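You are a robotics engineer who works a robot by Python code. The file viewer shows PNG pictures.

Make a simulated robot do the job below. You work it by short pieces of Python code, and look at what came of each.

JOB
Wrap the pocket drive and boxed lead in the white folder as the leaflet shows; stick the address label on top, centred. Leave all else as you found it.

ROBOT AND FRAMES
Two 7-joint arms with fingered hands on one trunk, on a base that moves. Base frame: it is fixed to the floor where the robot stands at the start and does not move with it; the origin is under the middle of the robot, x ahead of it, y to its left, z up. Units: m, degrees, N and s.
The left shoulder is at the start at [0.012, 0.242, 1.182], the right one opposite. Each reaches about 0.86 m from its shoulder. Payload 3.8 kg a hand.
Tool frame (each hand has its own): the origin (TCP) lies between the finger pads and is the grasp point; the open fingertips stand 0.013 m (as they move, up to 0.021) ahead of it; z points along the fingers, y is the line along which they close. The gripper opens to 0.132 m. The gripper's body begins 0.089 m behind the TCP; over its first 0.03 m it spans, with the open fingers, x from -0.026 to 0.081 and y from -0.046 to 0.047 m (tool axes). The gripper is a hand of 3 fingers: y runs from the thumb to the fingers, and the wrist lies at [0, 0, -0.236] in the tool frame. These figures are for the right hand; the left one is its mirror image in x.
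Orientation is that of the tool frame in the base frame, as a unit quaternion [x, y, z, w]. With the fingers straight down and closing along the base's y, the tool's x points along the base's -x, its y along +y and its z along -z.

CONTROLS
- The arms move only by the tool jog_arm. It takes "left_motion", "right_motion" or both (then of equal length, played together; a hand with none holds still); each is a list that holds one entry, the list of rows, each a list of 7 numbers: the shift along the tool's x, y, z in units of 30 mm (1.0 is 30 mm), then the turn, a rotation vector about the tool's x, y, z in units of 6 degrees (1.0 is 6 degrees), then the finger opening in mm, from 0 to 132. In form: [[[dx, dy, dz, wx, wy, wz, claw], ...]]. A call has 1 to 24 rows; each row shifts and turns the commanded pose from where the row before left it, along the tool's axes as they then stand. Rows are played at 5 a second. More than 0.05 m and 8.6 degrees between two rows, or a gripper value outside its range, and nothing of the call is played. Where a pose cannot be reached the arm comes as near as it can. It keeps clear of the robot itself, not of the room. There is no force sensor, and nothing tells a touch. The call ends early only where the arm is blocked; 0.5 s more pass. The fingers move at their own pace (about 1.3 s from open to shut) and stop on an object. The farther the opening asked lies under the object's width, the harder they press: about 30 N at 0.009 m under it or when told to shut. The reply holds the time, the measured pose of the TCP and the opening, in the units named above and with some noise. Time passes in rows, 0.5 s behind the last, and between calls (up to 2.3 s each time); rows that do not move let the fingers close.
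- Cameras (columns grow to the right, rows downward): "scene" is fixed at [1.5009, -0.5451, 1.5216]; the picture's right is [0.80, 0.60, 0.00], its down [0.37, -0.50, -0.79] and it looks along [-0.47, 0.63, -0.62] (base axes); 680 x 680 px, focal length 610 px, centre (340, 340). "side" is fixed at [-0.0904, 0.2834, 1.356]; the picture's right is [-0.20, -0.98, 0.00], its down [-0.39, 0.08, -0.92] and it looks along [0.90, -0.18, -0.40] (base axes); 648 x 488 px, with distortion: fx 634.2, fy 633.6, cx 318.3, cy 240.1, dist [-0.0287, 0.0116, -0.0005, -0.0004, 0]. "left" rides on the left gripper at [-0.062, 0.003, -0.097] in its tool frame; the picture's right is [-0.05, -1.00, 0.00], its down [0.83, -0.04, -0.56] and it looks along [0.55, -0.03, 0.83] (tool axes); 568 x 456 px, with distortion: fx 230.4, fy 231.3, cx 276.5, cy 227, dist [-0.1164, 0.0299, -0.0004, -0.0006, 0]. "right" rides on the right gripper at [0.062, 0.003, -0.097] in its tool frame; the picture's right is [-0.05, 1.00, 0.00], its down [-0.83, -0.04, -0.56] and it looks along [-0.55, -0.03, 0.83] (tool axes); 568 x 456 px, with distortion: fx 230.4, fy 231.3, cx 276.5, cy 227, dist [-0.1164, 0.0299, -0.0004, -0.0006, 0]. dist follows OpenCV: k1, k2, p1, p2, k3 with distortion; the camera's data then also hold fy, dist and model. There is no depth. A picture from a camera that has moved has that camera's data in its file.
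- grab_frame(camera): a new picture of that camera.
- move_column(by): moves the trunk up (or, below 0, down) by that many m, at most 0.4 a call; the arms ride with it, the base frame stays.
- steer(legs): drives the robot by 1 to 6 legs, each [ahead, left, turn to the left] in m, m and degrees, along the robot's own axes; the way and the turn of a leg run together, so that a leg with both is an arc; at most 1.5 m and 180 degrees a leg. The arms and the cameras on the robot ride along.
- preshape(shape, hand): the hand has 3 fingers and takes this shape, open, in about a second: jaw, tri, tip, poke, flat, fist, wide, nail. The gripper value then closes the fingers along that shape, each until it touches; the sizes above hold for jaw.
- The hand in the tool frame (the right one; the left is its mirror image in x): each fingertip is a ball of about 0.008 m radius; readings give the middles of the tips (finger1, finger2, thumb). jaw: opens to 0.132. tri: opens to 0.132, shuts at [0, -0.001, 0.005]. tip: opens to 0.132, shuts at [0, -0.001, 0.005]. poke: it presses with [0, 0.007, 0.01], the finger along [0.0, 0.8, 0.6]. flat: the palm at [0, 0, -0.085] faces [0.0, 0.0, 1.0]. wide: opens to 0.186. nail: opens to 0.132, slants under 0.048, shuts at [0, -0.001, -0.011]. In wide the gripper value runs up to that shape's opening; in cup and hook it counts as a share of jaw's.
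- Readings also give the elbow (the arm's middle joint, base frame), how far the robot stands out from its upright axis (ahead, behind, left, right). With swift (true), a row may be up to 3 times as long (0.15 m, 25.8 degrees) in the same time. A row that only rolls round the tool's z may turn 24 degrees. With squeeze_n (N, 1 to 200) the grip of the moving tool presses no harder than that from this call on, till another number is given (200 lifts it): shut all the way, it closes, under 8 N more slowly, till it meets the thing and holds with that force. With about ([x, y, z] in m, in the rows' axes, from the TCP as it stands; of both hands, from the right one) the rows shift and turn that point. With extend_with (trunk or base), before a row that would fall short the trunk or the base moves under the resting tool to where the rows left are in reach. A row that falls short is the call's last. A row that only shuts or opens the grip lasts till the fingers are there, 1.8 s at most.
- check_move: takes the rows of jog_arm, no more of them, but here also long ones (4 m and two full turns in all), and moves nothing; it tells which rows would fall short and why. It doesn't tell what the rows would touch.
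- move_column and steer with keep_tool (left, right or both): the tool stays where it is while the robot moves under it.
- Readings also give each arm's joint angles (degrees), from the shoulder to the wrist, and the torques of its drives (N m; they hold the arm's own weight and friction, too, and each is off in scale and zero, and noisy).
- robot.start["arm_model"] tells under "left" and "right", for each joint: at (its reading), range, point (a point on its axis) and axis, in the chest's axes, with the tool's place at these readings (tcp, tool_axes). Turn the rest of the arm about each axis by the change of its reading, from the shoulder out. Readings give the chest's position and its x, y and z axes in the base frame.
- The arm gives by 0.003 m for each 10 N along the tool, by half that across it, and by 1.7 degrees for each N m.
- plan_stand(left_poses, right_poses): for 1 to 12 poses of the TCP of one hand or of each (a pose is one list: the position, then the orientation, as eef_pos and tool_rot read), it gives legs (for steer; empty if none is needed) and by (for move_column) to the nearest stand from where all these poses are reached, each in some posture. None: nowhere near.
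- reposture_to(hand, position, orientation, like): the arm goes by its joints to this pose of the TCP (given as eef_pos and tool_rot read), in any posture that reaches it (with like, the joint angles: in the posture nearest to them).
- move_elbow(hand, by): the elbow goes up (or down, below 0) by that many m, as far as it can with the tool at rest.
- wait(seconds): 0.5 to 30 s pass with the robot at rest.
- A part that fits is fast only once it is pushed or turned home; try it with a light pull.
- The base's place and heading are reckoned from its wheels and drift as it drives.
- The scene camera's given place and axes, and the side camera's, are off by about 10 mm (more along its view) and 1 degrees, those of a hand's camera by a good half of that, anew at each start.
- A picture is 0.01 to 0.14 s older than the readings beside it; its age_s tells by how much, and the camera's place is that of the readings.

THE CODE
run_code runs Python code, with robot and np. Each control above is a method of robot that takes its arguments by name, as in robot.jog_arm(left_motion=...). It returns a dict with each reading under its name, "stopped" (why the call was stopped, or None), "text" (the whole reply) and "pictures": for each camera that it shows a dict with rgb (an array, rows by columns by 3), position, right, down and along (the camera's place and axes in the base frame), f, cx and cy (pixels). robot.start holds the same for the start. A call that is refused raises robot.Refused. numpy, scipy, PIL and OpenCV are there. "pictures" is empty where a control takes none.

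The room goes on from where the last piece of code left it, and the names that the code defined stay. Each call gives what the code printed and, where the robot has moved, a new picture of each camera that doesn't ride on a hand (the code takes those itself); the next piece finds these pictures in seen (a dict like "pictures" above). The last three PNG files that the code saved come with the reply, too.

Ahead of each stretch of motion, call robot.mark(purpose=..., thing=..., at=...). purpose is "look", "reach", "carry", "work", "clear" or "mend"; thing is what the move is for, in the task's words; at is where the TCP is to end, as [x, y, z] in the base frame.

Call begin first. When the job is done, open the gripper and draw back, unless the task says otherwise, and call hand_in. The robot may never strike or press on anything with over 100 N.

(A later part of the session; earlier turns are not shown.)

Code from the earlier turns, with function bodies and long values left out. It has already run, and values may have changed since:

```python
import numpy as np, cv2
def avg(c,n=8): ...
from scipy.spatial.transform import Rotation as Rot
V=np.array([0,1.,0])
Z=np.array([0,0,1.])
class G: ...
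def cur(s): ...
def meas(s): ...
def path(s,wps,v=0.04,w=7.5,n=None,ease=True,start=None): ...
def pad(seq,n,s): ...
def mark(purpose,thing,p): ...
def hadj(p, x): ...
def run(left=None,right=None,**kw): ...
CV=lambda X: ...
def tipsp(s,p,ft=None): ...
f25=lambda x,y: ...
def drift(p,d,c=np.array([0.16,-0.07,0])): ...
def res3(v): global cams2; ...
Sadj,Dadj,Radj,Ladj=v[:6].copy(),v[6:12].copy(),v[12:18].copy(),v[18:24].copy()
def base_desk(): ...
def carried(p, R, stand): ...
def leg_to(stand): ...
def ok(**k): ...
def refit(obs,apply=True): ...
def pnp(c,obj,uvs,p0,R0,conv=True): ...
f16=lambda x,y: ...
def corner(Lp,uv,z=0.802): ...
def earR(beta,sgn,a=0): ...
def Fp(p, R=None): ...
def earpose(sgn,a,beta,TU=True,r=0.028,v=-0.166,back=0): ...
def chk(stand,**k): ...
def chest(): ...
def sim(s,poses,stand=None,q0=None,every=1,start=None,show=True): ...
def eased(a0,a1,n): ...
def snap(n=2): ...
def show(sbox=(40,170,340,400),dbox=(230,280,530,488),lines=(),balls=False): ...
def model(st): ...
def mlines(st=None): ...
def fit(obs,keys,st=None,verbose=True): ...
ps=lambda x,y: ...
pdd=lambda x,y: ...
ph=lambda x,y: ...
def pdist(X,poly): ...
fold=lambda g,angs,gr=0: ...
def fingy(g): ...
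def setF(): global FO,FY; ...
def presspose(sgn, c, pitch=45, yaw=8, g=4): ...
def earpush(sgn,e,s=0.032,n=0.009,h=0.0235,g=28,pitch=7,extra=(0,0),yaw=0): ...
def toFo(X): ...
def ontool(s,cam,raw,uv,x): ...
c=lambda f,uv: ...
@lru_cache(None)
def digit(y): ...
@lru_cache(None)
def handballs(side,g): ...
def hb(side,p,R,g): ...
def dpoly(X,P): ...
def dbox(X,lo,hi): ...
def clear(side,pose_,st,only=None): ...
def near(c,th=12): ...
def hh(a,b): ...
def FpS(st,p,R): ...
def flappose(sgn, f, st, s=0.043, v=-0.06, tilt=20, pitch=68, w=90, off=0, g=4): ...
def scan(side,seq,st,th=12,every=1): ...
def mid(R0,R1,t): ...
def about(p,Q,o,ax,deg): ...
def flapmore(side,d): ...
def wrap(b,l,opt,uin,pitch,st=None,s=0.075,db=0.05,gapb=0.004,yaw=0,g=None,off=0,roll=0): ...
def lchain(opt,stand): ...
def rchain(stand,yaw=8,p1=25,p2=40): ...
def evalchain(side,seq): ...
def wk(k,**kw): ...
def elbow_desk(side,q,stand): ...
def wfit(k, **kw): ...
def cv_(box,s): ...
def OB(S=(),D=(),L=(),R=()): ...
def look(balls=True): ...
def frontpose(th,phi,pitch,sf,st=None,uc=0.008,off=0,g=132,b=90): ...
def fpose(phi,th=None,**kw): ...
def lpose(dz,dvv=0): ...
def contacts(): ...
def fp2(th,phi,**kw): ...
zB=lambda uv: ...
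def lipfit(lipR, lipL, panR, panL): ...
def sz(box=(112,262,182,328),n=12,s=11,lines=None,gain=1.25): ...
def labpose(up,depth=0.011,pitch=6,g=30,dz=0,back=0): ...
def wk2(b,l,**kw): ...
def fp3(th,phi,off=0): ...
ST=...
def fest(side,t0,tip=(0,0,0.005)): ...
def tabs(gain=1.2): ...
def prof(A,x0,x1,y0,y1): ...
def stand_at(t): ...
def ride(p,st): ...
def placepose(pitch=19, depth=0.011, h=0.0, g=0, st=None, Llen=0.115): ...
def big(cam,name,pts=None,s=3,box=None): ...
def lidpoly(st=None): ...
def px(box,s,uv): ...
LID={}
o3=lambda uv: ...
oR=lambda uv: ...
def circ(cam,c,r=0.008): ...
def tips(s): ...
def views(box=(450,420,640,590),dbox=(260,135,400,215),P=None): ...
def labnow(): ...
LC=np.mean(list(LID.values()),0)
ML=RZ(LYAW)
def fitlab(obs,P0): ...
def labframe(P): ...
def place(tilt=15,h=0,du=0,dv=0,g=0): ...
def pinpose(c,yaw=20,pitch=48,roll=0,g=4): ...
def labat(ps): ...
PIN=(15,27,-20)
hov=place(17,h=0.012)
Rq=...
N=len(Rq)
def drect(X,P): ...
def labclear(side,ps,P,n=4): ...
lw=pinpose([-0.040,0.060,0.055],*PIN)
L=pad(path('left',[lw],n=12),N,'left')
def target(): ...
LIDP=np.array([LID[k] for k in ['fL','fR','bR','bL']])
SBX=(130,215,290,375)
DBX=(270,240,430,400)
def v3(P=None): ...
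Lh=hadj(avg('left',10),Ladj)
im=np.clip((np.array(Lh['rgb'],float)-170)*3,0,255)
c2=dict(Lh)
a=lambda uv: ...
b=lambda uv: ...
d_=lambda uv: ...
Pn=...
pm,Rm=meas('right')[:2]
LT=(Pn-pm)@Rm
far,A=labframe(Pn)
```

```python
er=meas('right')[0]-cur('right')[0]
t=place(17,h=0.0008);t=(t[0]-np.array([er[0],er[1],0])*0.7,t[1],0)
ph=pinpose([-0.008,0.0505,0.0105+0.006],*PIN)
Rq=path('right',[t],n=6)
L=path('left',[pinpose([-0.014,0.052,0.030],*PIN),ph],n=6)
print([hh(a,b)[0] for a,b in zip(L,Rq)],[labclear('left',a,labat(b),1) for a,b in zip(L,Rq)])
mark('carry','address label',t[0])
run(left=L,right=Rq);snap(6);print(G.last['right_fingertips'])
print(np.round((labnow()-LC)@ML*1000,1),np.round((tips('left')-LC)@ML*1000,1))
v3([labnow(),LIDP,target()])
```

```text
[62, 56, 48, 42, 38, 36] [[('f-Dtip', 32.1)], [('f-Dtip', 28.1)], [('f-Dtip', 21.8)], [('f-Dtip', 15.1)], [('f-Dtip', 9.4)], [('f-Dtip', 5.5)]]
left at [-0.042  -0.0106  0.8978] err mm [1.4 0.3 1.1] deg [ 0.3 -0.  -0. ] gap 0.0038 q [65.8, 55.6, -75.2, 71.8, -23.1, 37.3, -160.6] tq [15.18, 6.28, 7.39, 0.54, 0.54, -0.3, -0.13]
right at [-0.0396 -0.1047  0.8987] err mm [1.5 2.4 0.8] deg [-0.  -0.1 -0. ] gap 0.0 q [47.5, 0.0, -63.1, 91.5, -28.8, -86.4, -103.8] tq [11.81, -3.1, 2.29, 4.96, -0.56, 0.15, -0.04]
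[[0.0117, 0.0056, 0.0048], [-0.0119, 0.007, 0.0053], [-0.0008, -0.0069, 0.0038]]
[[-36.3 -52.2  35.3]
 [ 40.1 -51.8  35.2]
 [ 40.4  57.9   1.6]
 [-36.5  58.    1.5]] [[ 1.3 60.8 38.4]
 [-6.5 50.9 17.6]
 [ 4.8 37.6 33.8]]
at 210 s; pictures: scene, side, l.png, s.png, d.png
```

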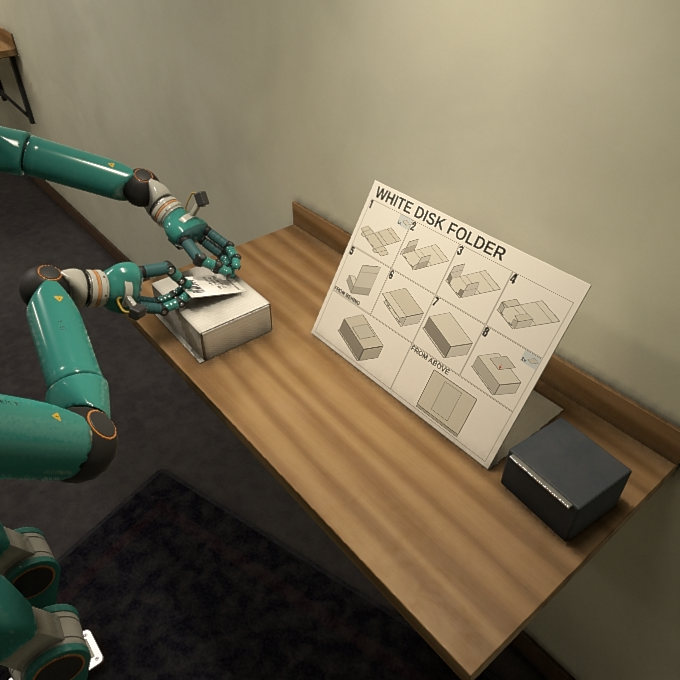

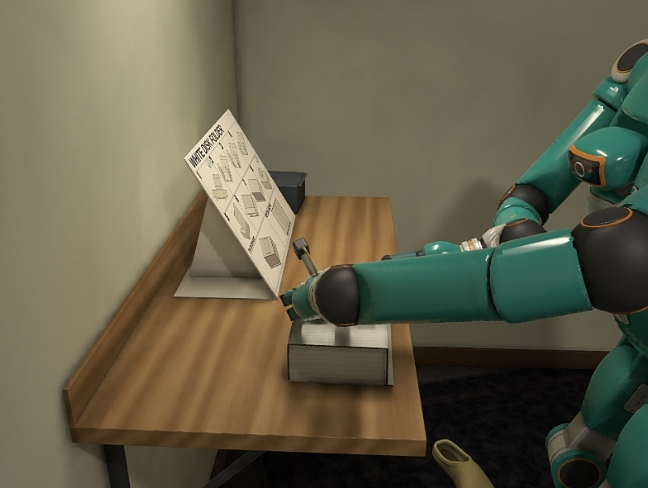

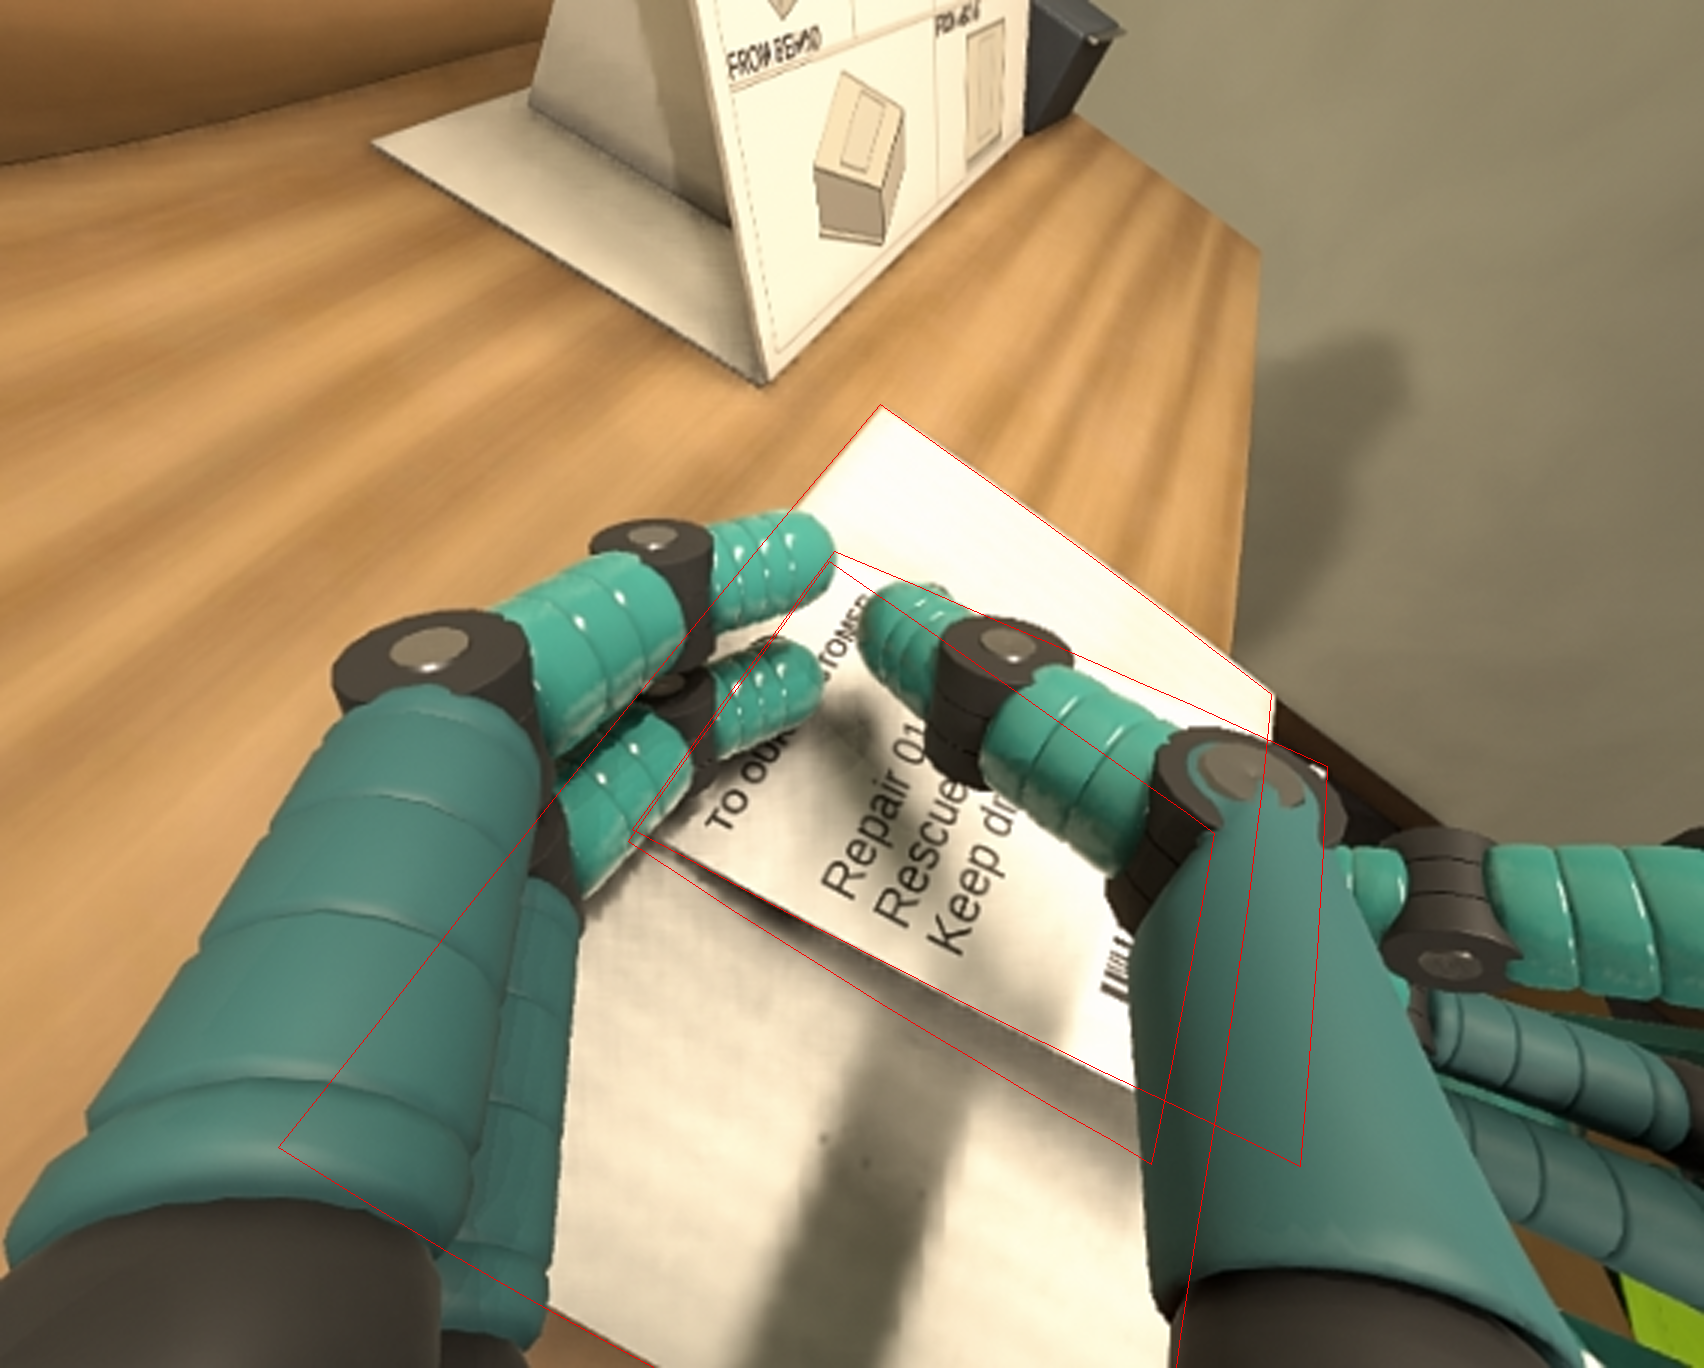

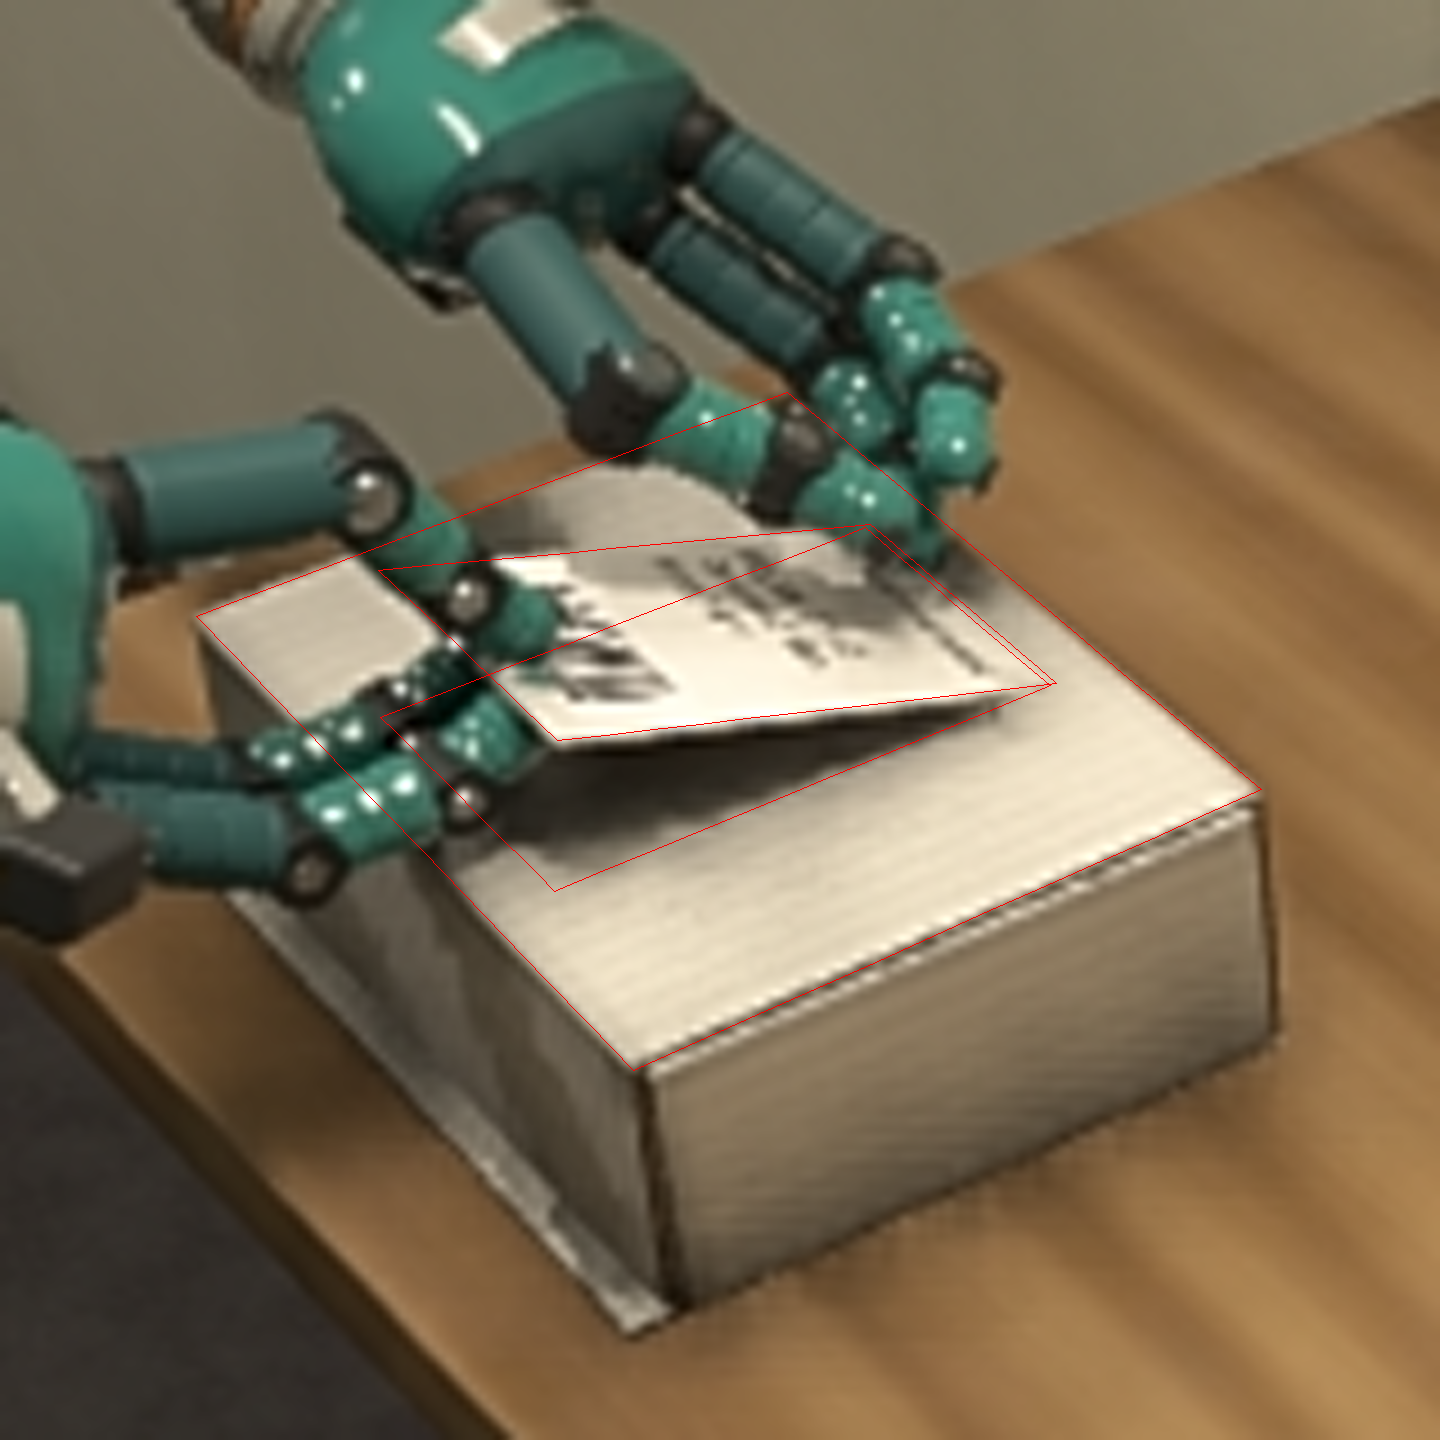

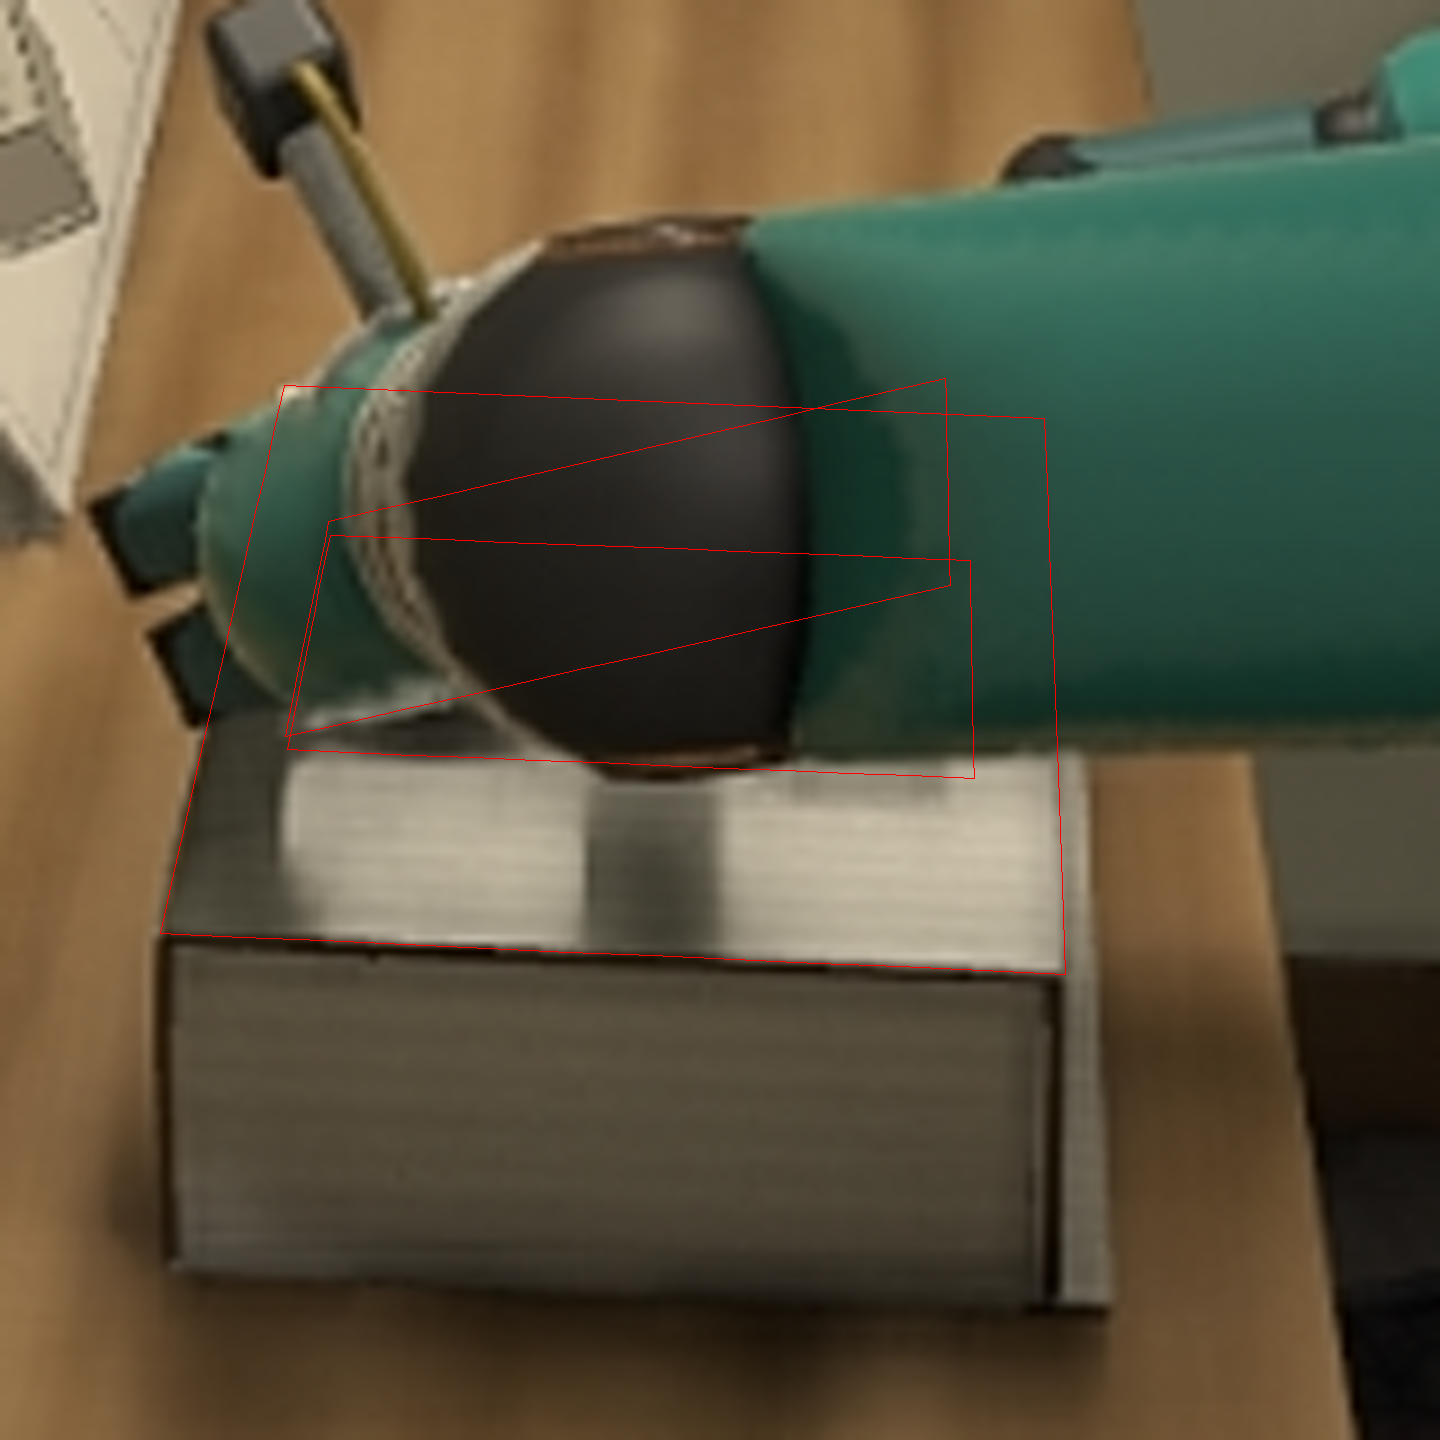

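```python
p,R=cur('right')
Rq=pad(path('right',[(p+[-0.0018,0,-0.0006],R,0)],n=2),5,'right')
pn=pinpose([-0.008,0.0500,0.0062],*PIN)
L=path('left',[pn],n=5)
mark('work','address label',pn[0])
TL0=np.array(G.last['left_joint torques'])
run(left=L,right=Rq);snap(6);print(G.last['right_fingertips'])
print(np.round((labnow()-LC)@ML*1000,1),np.round((tips('left')-LC)@ML*1000,1))
big(G.Lc,'l.png',[labnow(),LIDP,target()],s=3);big(G.Sc,'s.png',[LIDP,target()],s=9,box=SBX);big(G.Rc,'r.png',[labnow(),LIDP],s=3)
```

```text
left at [-0.043  -0.01    0.8894] err mm [0.4 1.3 3. ] deg [ 0.7 -0.3  0.2] gap 0.0042 q [62.8, 54.3, -70.6, 70.7, -27.7, 38.3, -158.9] tq [10.87, 6.12, 3.39, 0.6, -0.41, 0.13, -0.05]
right at [-0.0414 -0.1039  0.8978] err mm [1.5 3.3 0.5] deg [-0.  -0.1 -0. ] gap 0.0 q [47.8, -0.3, -63.1, 90.9, -28.8, -86.2, -103.7] tq [12.4, -3.57, 2.69, 5.1, -0.69, 0.22, -0.01]
[[0.0117, 0.0056, 0.0048], [-0.0119, 0.007, 0.0053], [0.0002, -0.0062, 0.0032]]
[[-38.1 -51.3  34.4]
 [ 38.3 -51.   34.3]
 [ 38.6  58.7   0.7]
 [-38.3  58.9   0.6]] [[ 0.2 61.3 30.1]
 [-6.6 51.  10.1]
 [ 3.8 38.1 25.3]]
at 212 s; pictures: scene, side, l.png, s.png, r.png
```

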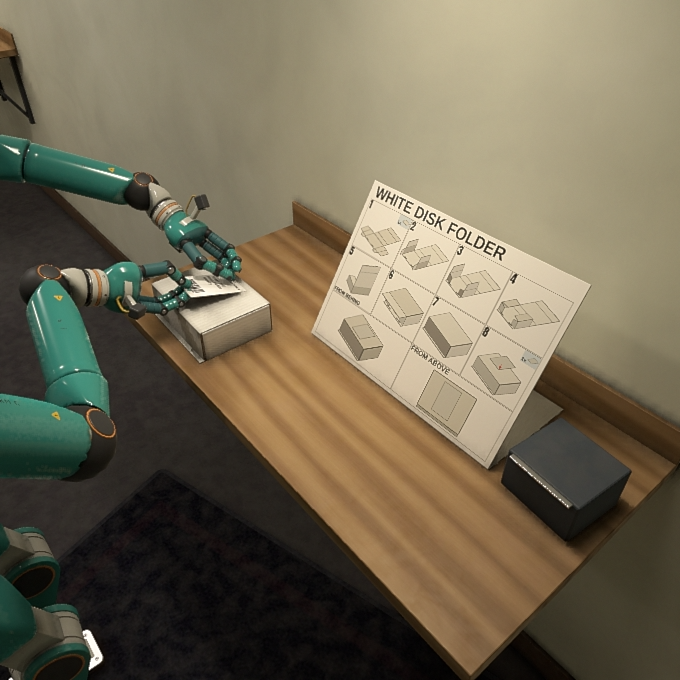

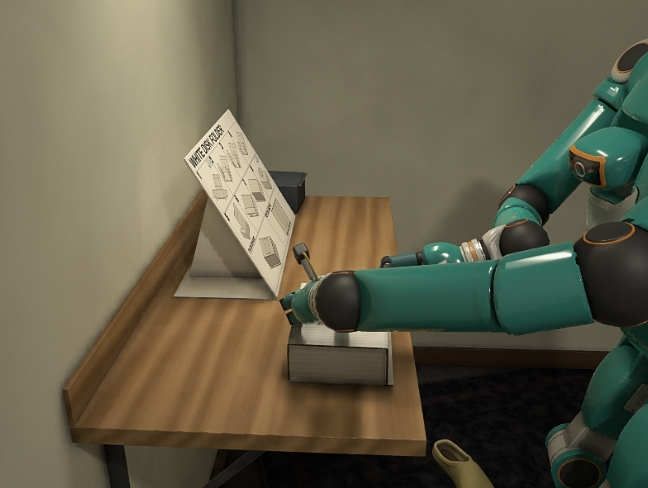

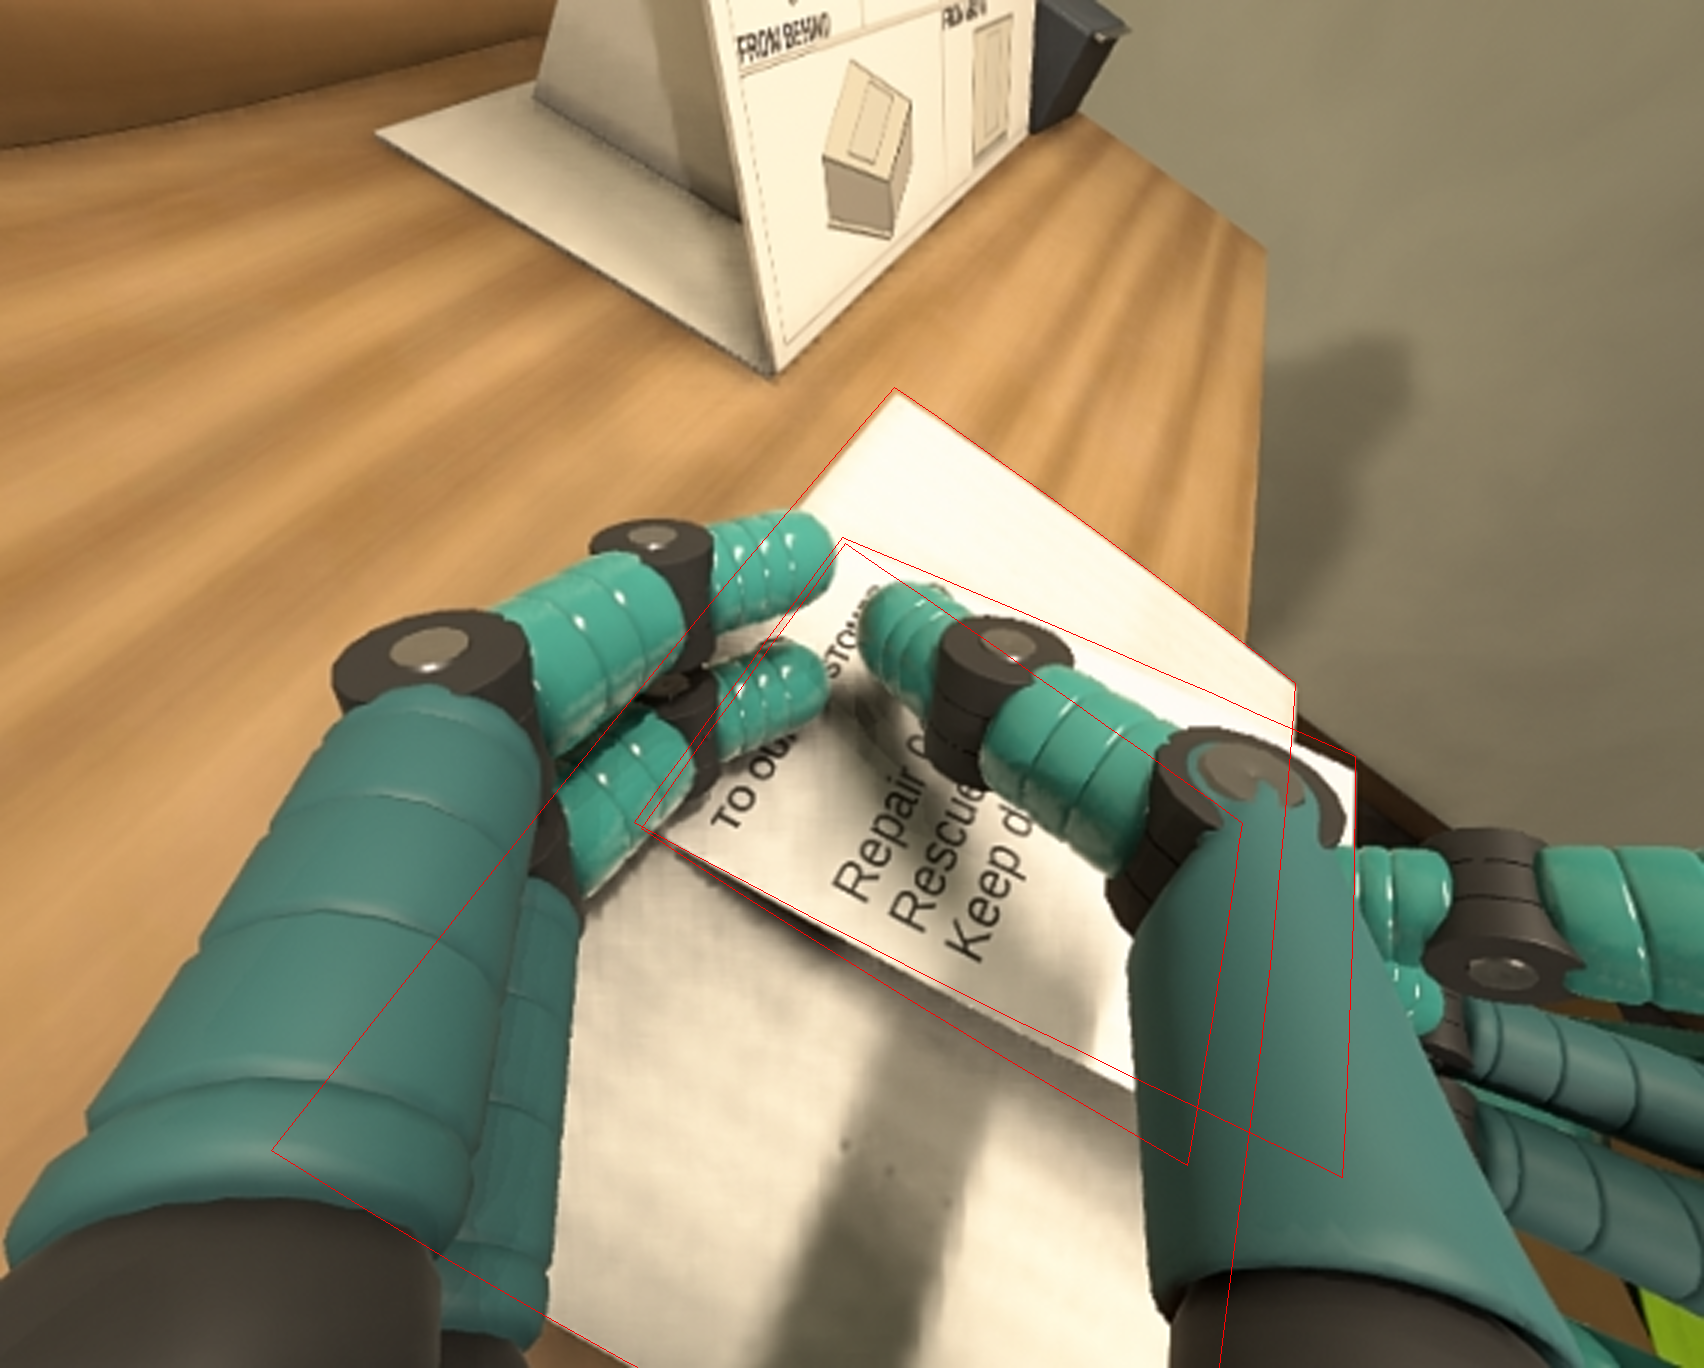

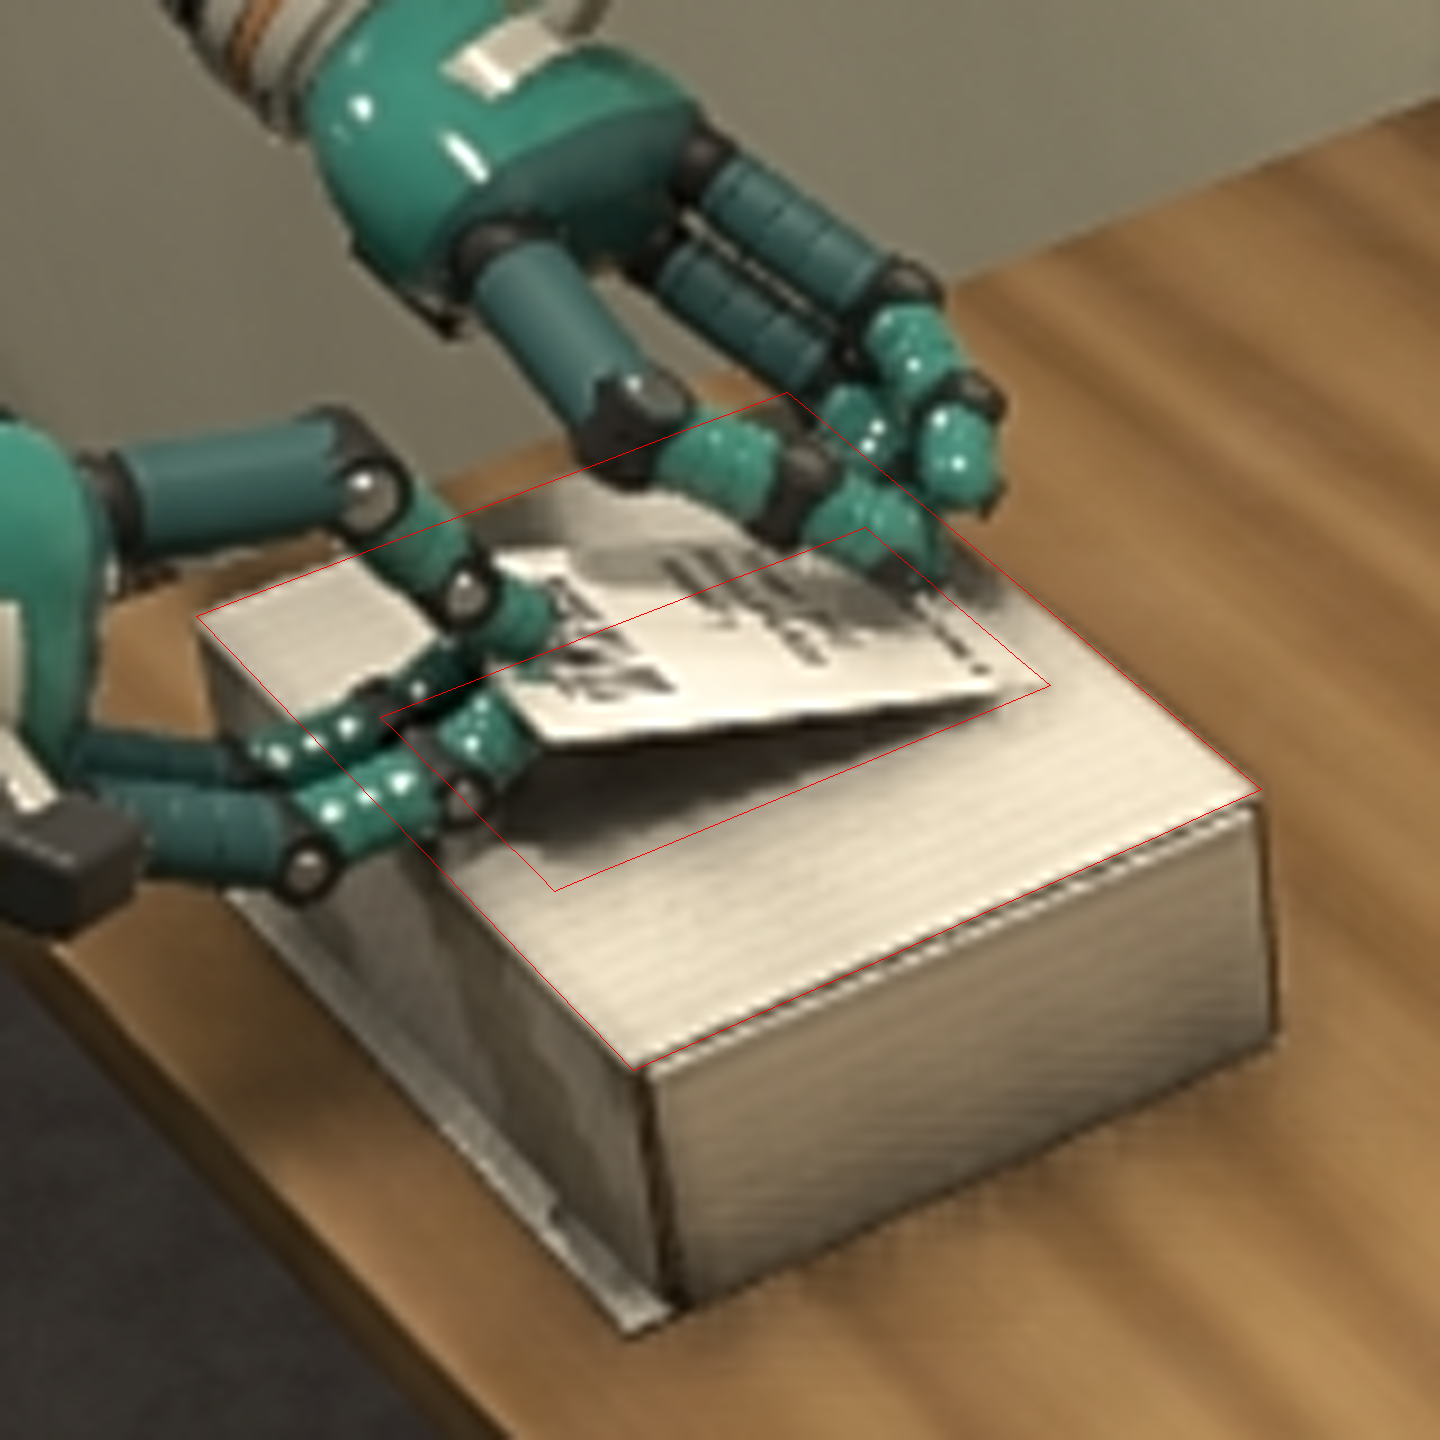

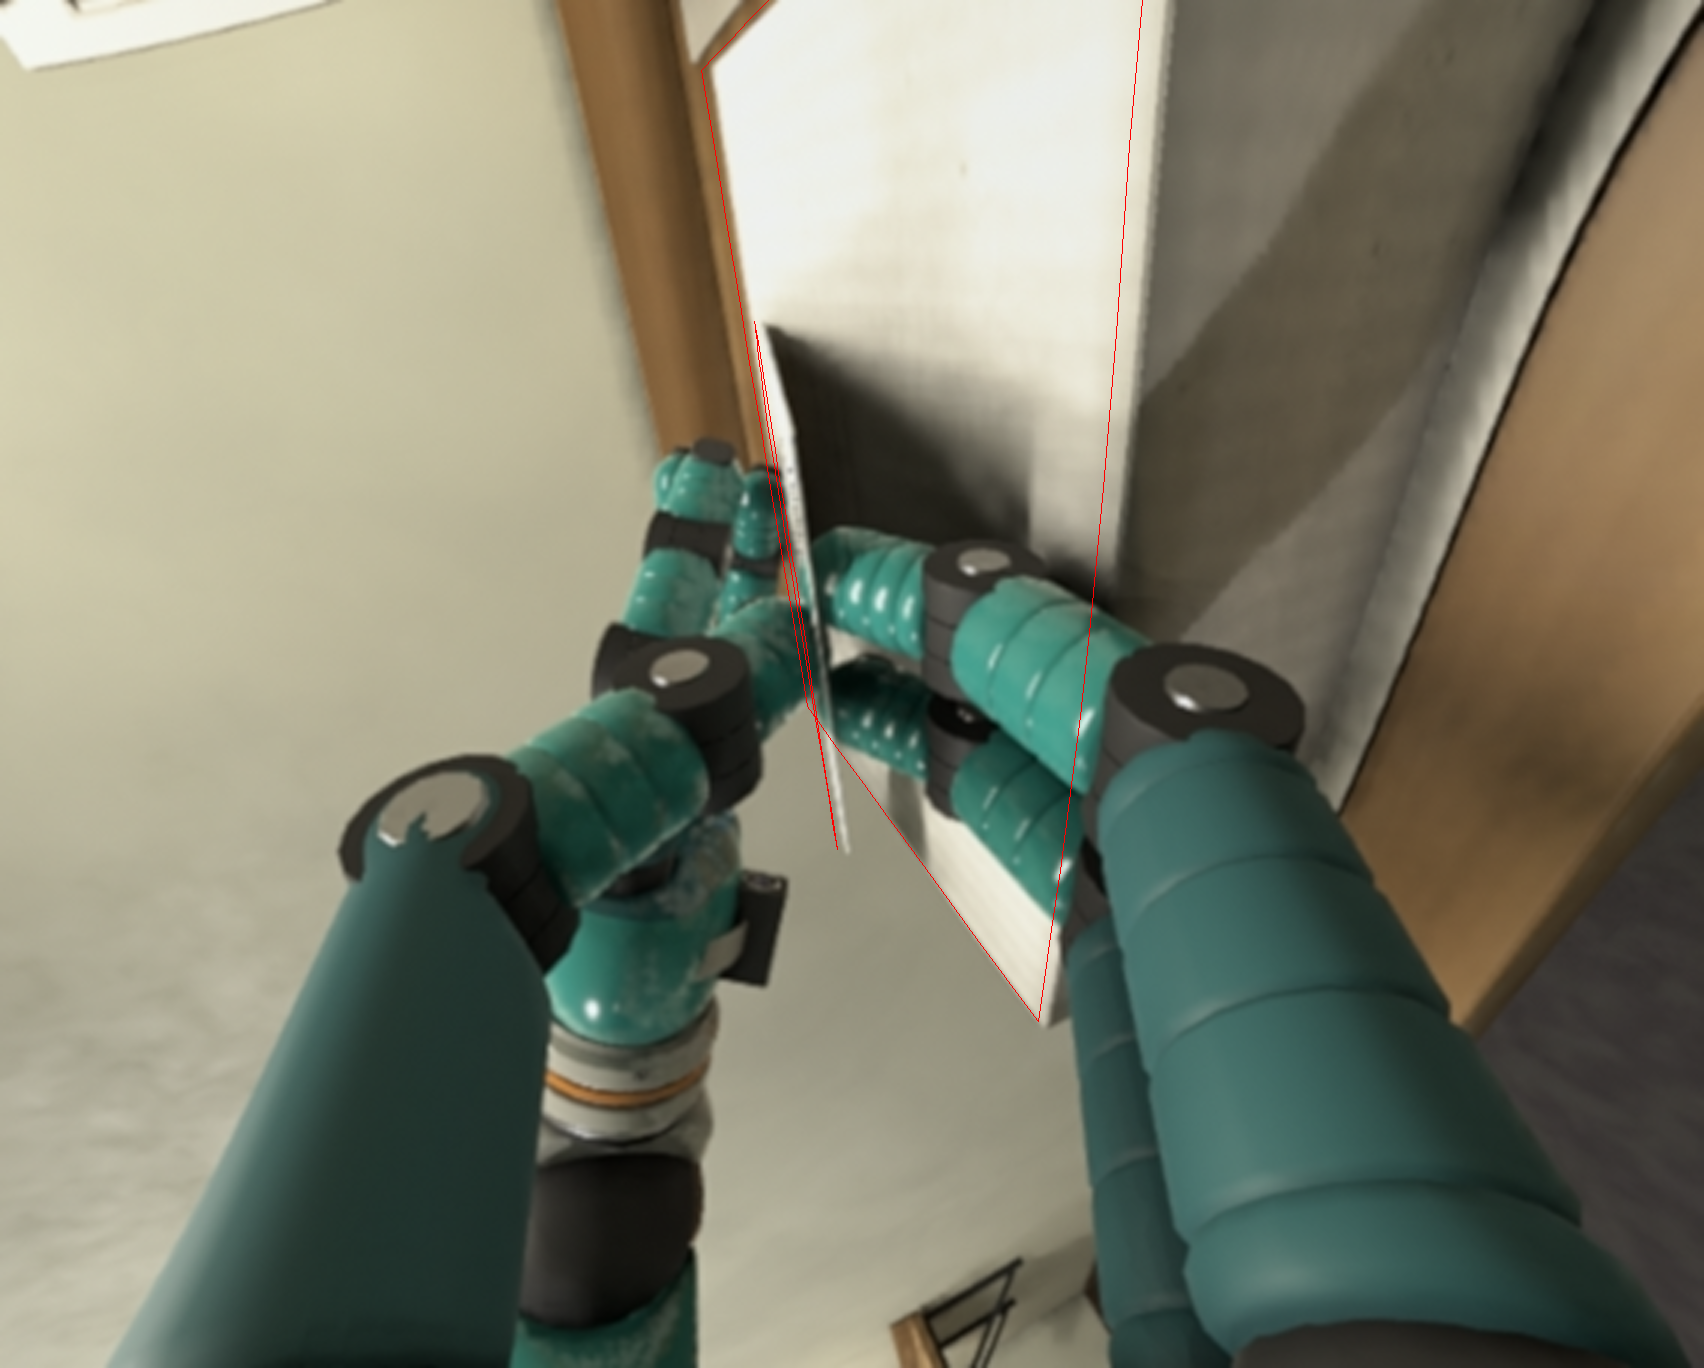

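```python
p,R=cur('right');vb=-(ML@V)
Rq=[(p+Z*0.002,R,5),(p+Z*0.0042,R,10)]+path('right',[(p+Z*0.004+vb*0.018,R,11),(p+Z*0.008+vb*0.055,R,14)],n=8,start=(p+Z*0.0042,R,10))
scan('right',Rq,ST,th=8)
pl,Rl=cur('left');L=[(pl-Z*0.0015*min(1,i/6),Rl,4) for i in range(1,len(Rq)+1)]
mark('clear','address label',Rq[-1][0])
run(left=L,right=Rq);snap(6)
print(np.round((tips('left')-LC)@ML*1000,1))
big(G.Lc,'l.png',[LIDP,target()],s=3);big(G.Sc,'s.png',[LIDP,target()],s=9,box=SBX);big(G.Rc,'r.png',[target(),LIDP],s=3)
```

```text
r 0 {'l': (5.2, 'f+M'), 'f': (5.2, 'f+M')}
r 1 {'l': (5.7, 'f+M'), 'f': (5.7, 'f+M')}
r 2 {'l': (5.8, 'f+M'), 'f': (5.8, 'f+M')}
r 3 {'l': (7.3, 'f+M'), 'f': (7.3, 'f+M')}
left at [-0.0426 -0.0094  0.8886] err mm [0.9 2.  3.7] deg [ 0.6 -0.2  0.1] gap 0.0045 q [62.7, 54.1, -70.6, 70.4, -27.8, 38.4, -158.9] tq [10.66, 5.67, 3.34, -0.08, -0.43, -0.39, -0.03]
right at [-0.0431 -0.1591  0.9066] err mm [1.1 3.  1.3] deg [-0.  -0.1 -0. ] gap 0.013 q [44.1, -0.6, -67.6, 99.8, -32.4, -94.3, -104.9] tq [10.25, -4.22, 2.01, 5.42, -0.56, 0.08, -0.01]
[[ 0.7 62.  29.3]
 [-7.2 52.4  8. ]
 [ 4.3 38.8 24.6]]
at 214 s; pictures: scene, side, l.png, s.png, r.png
```

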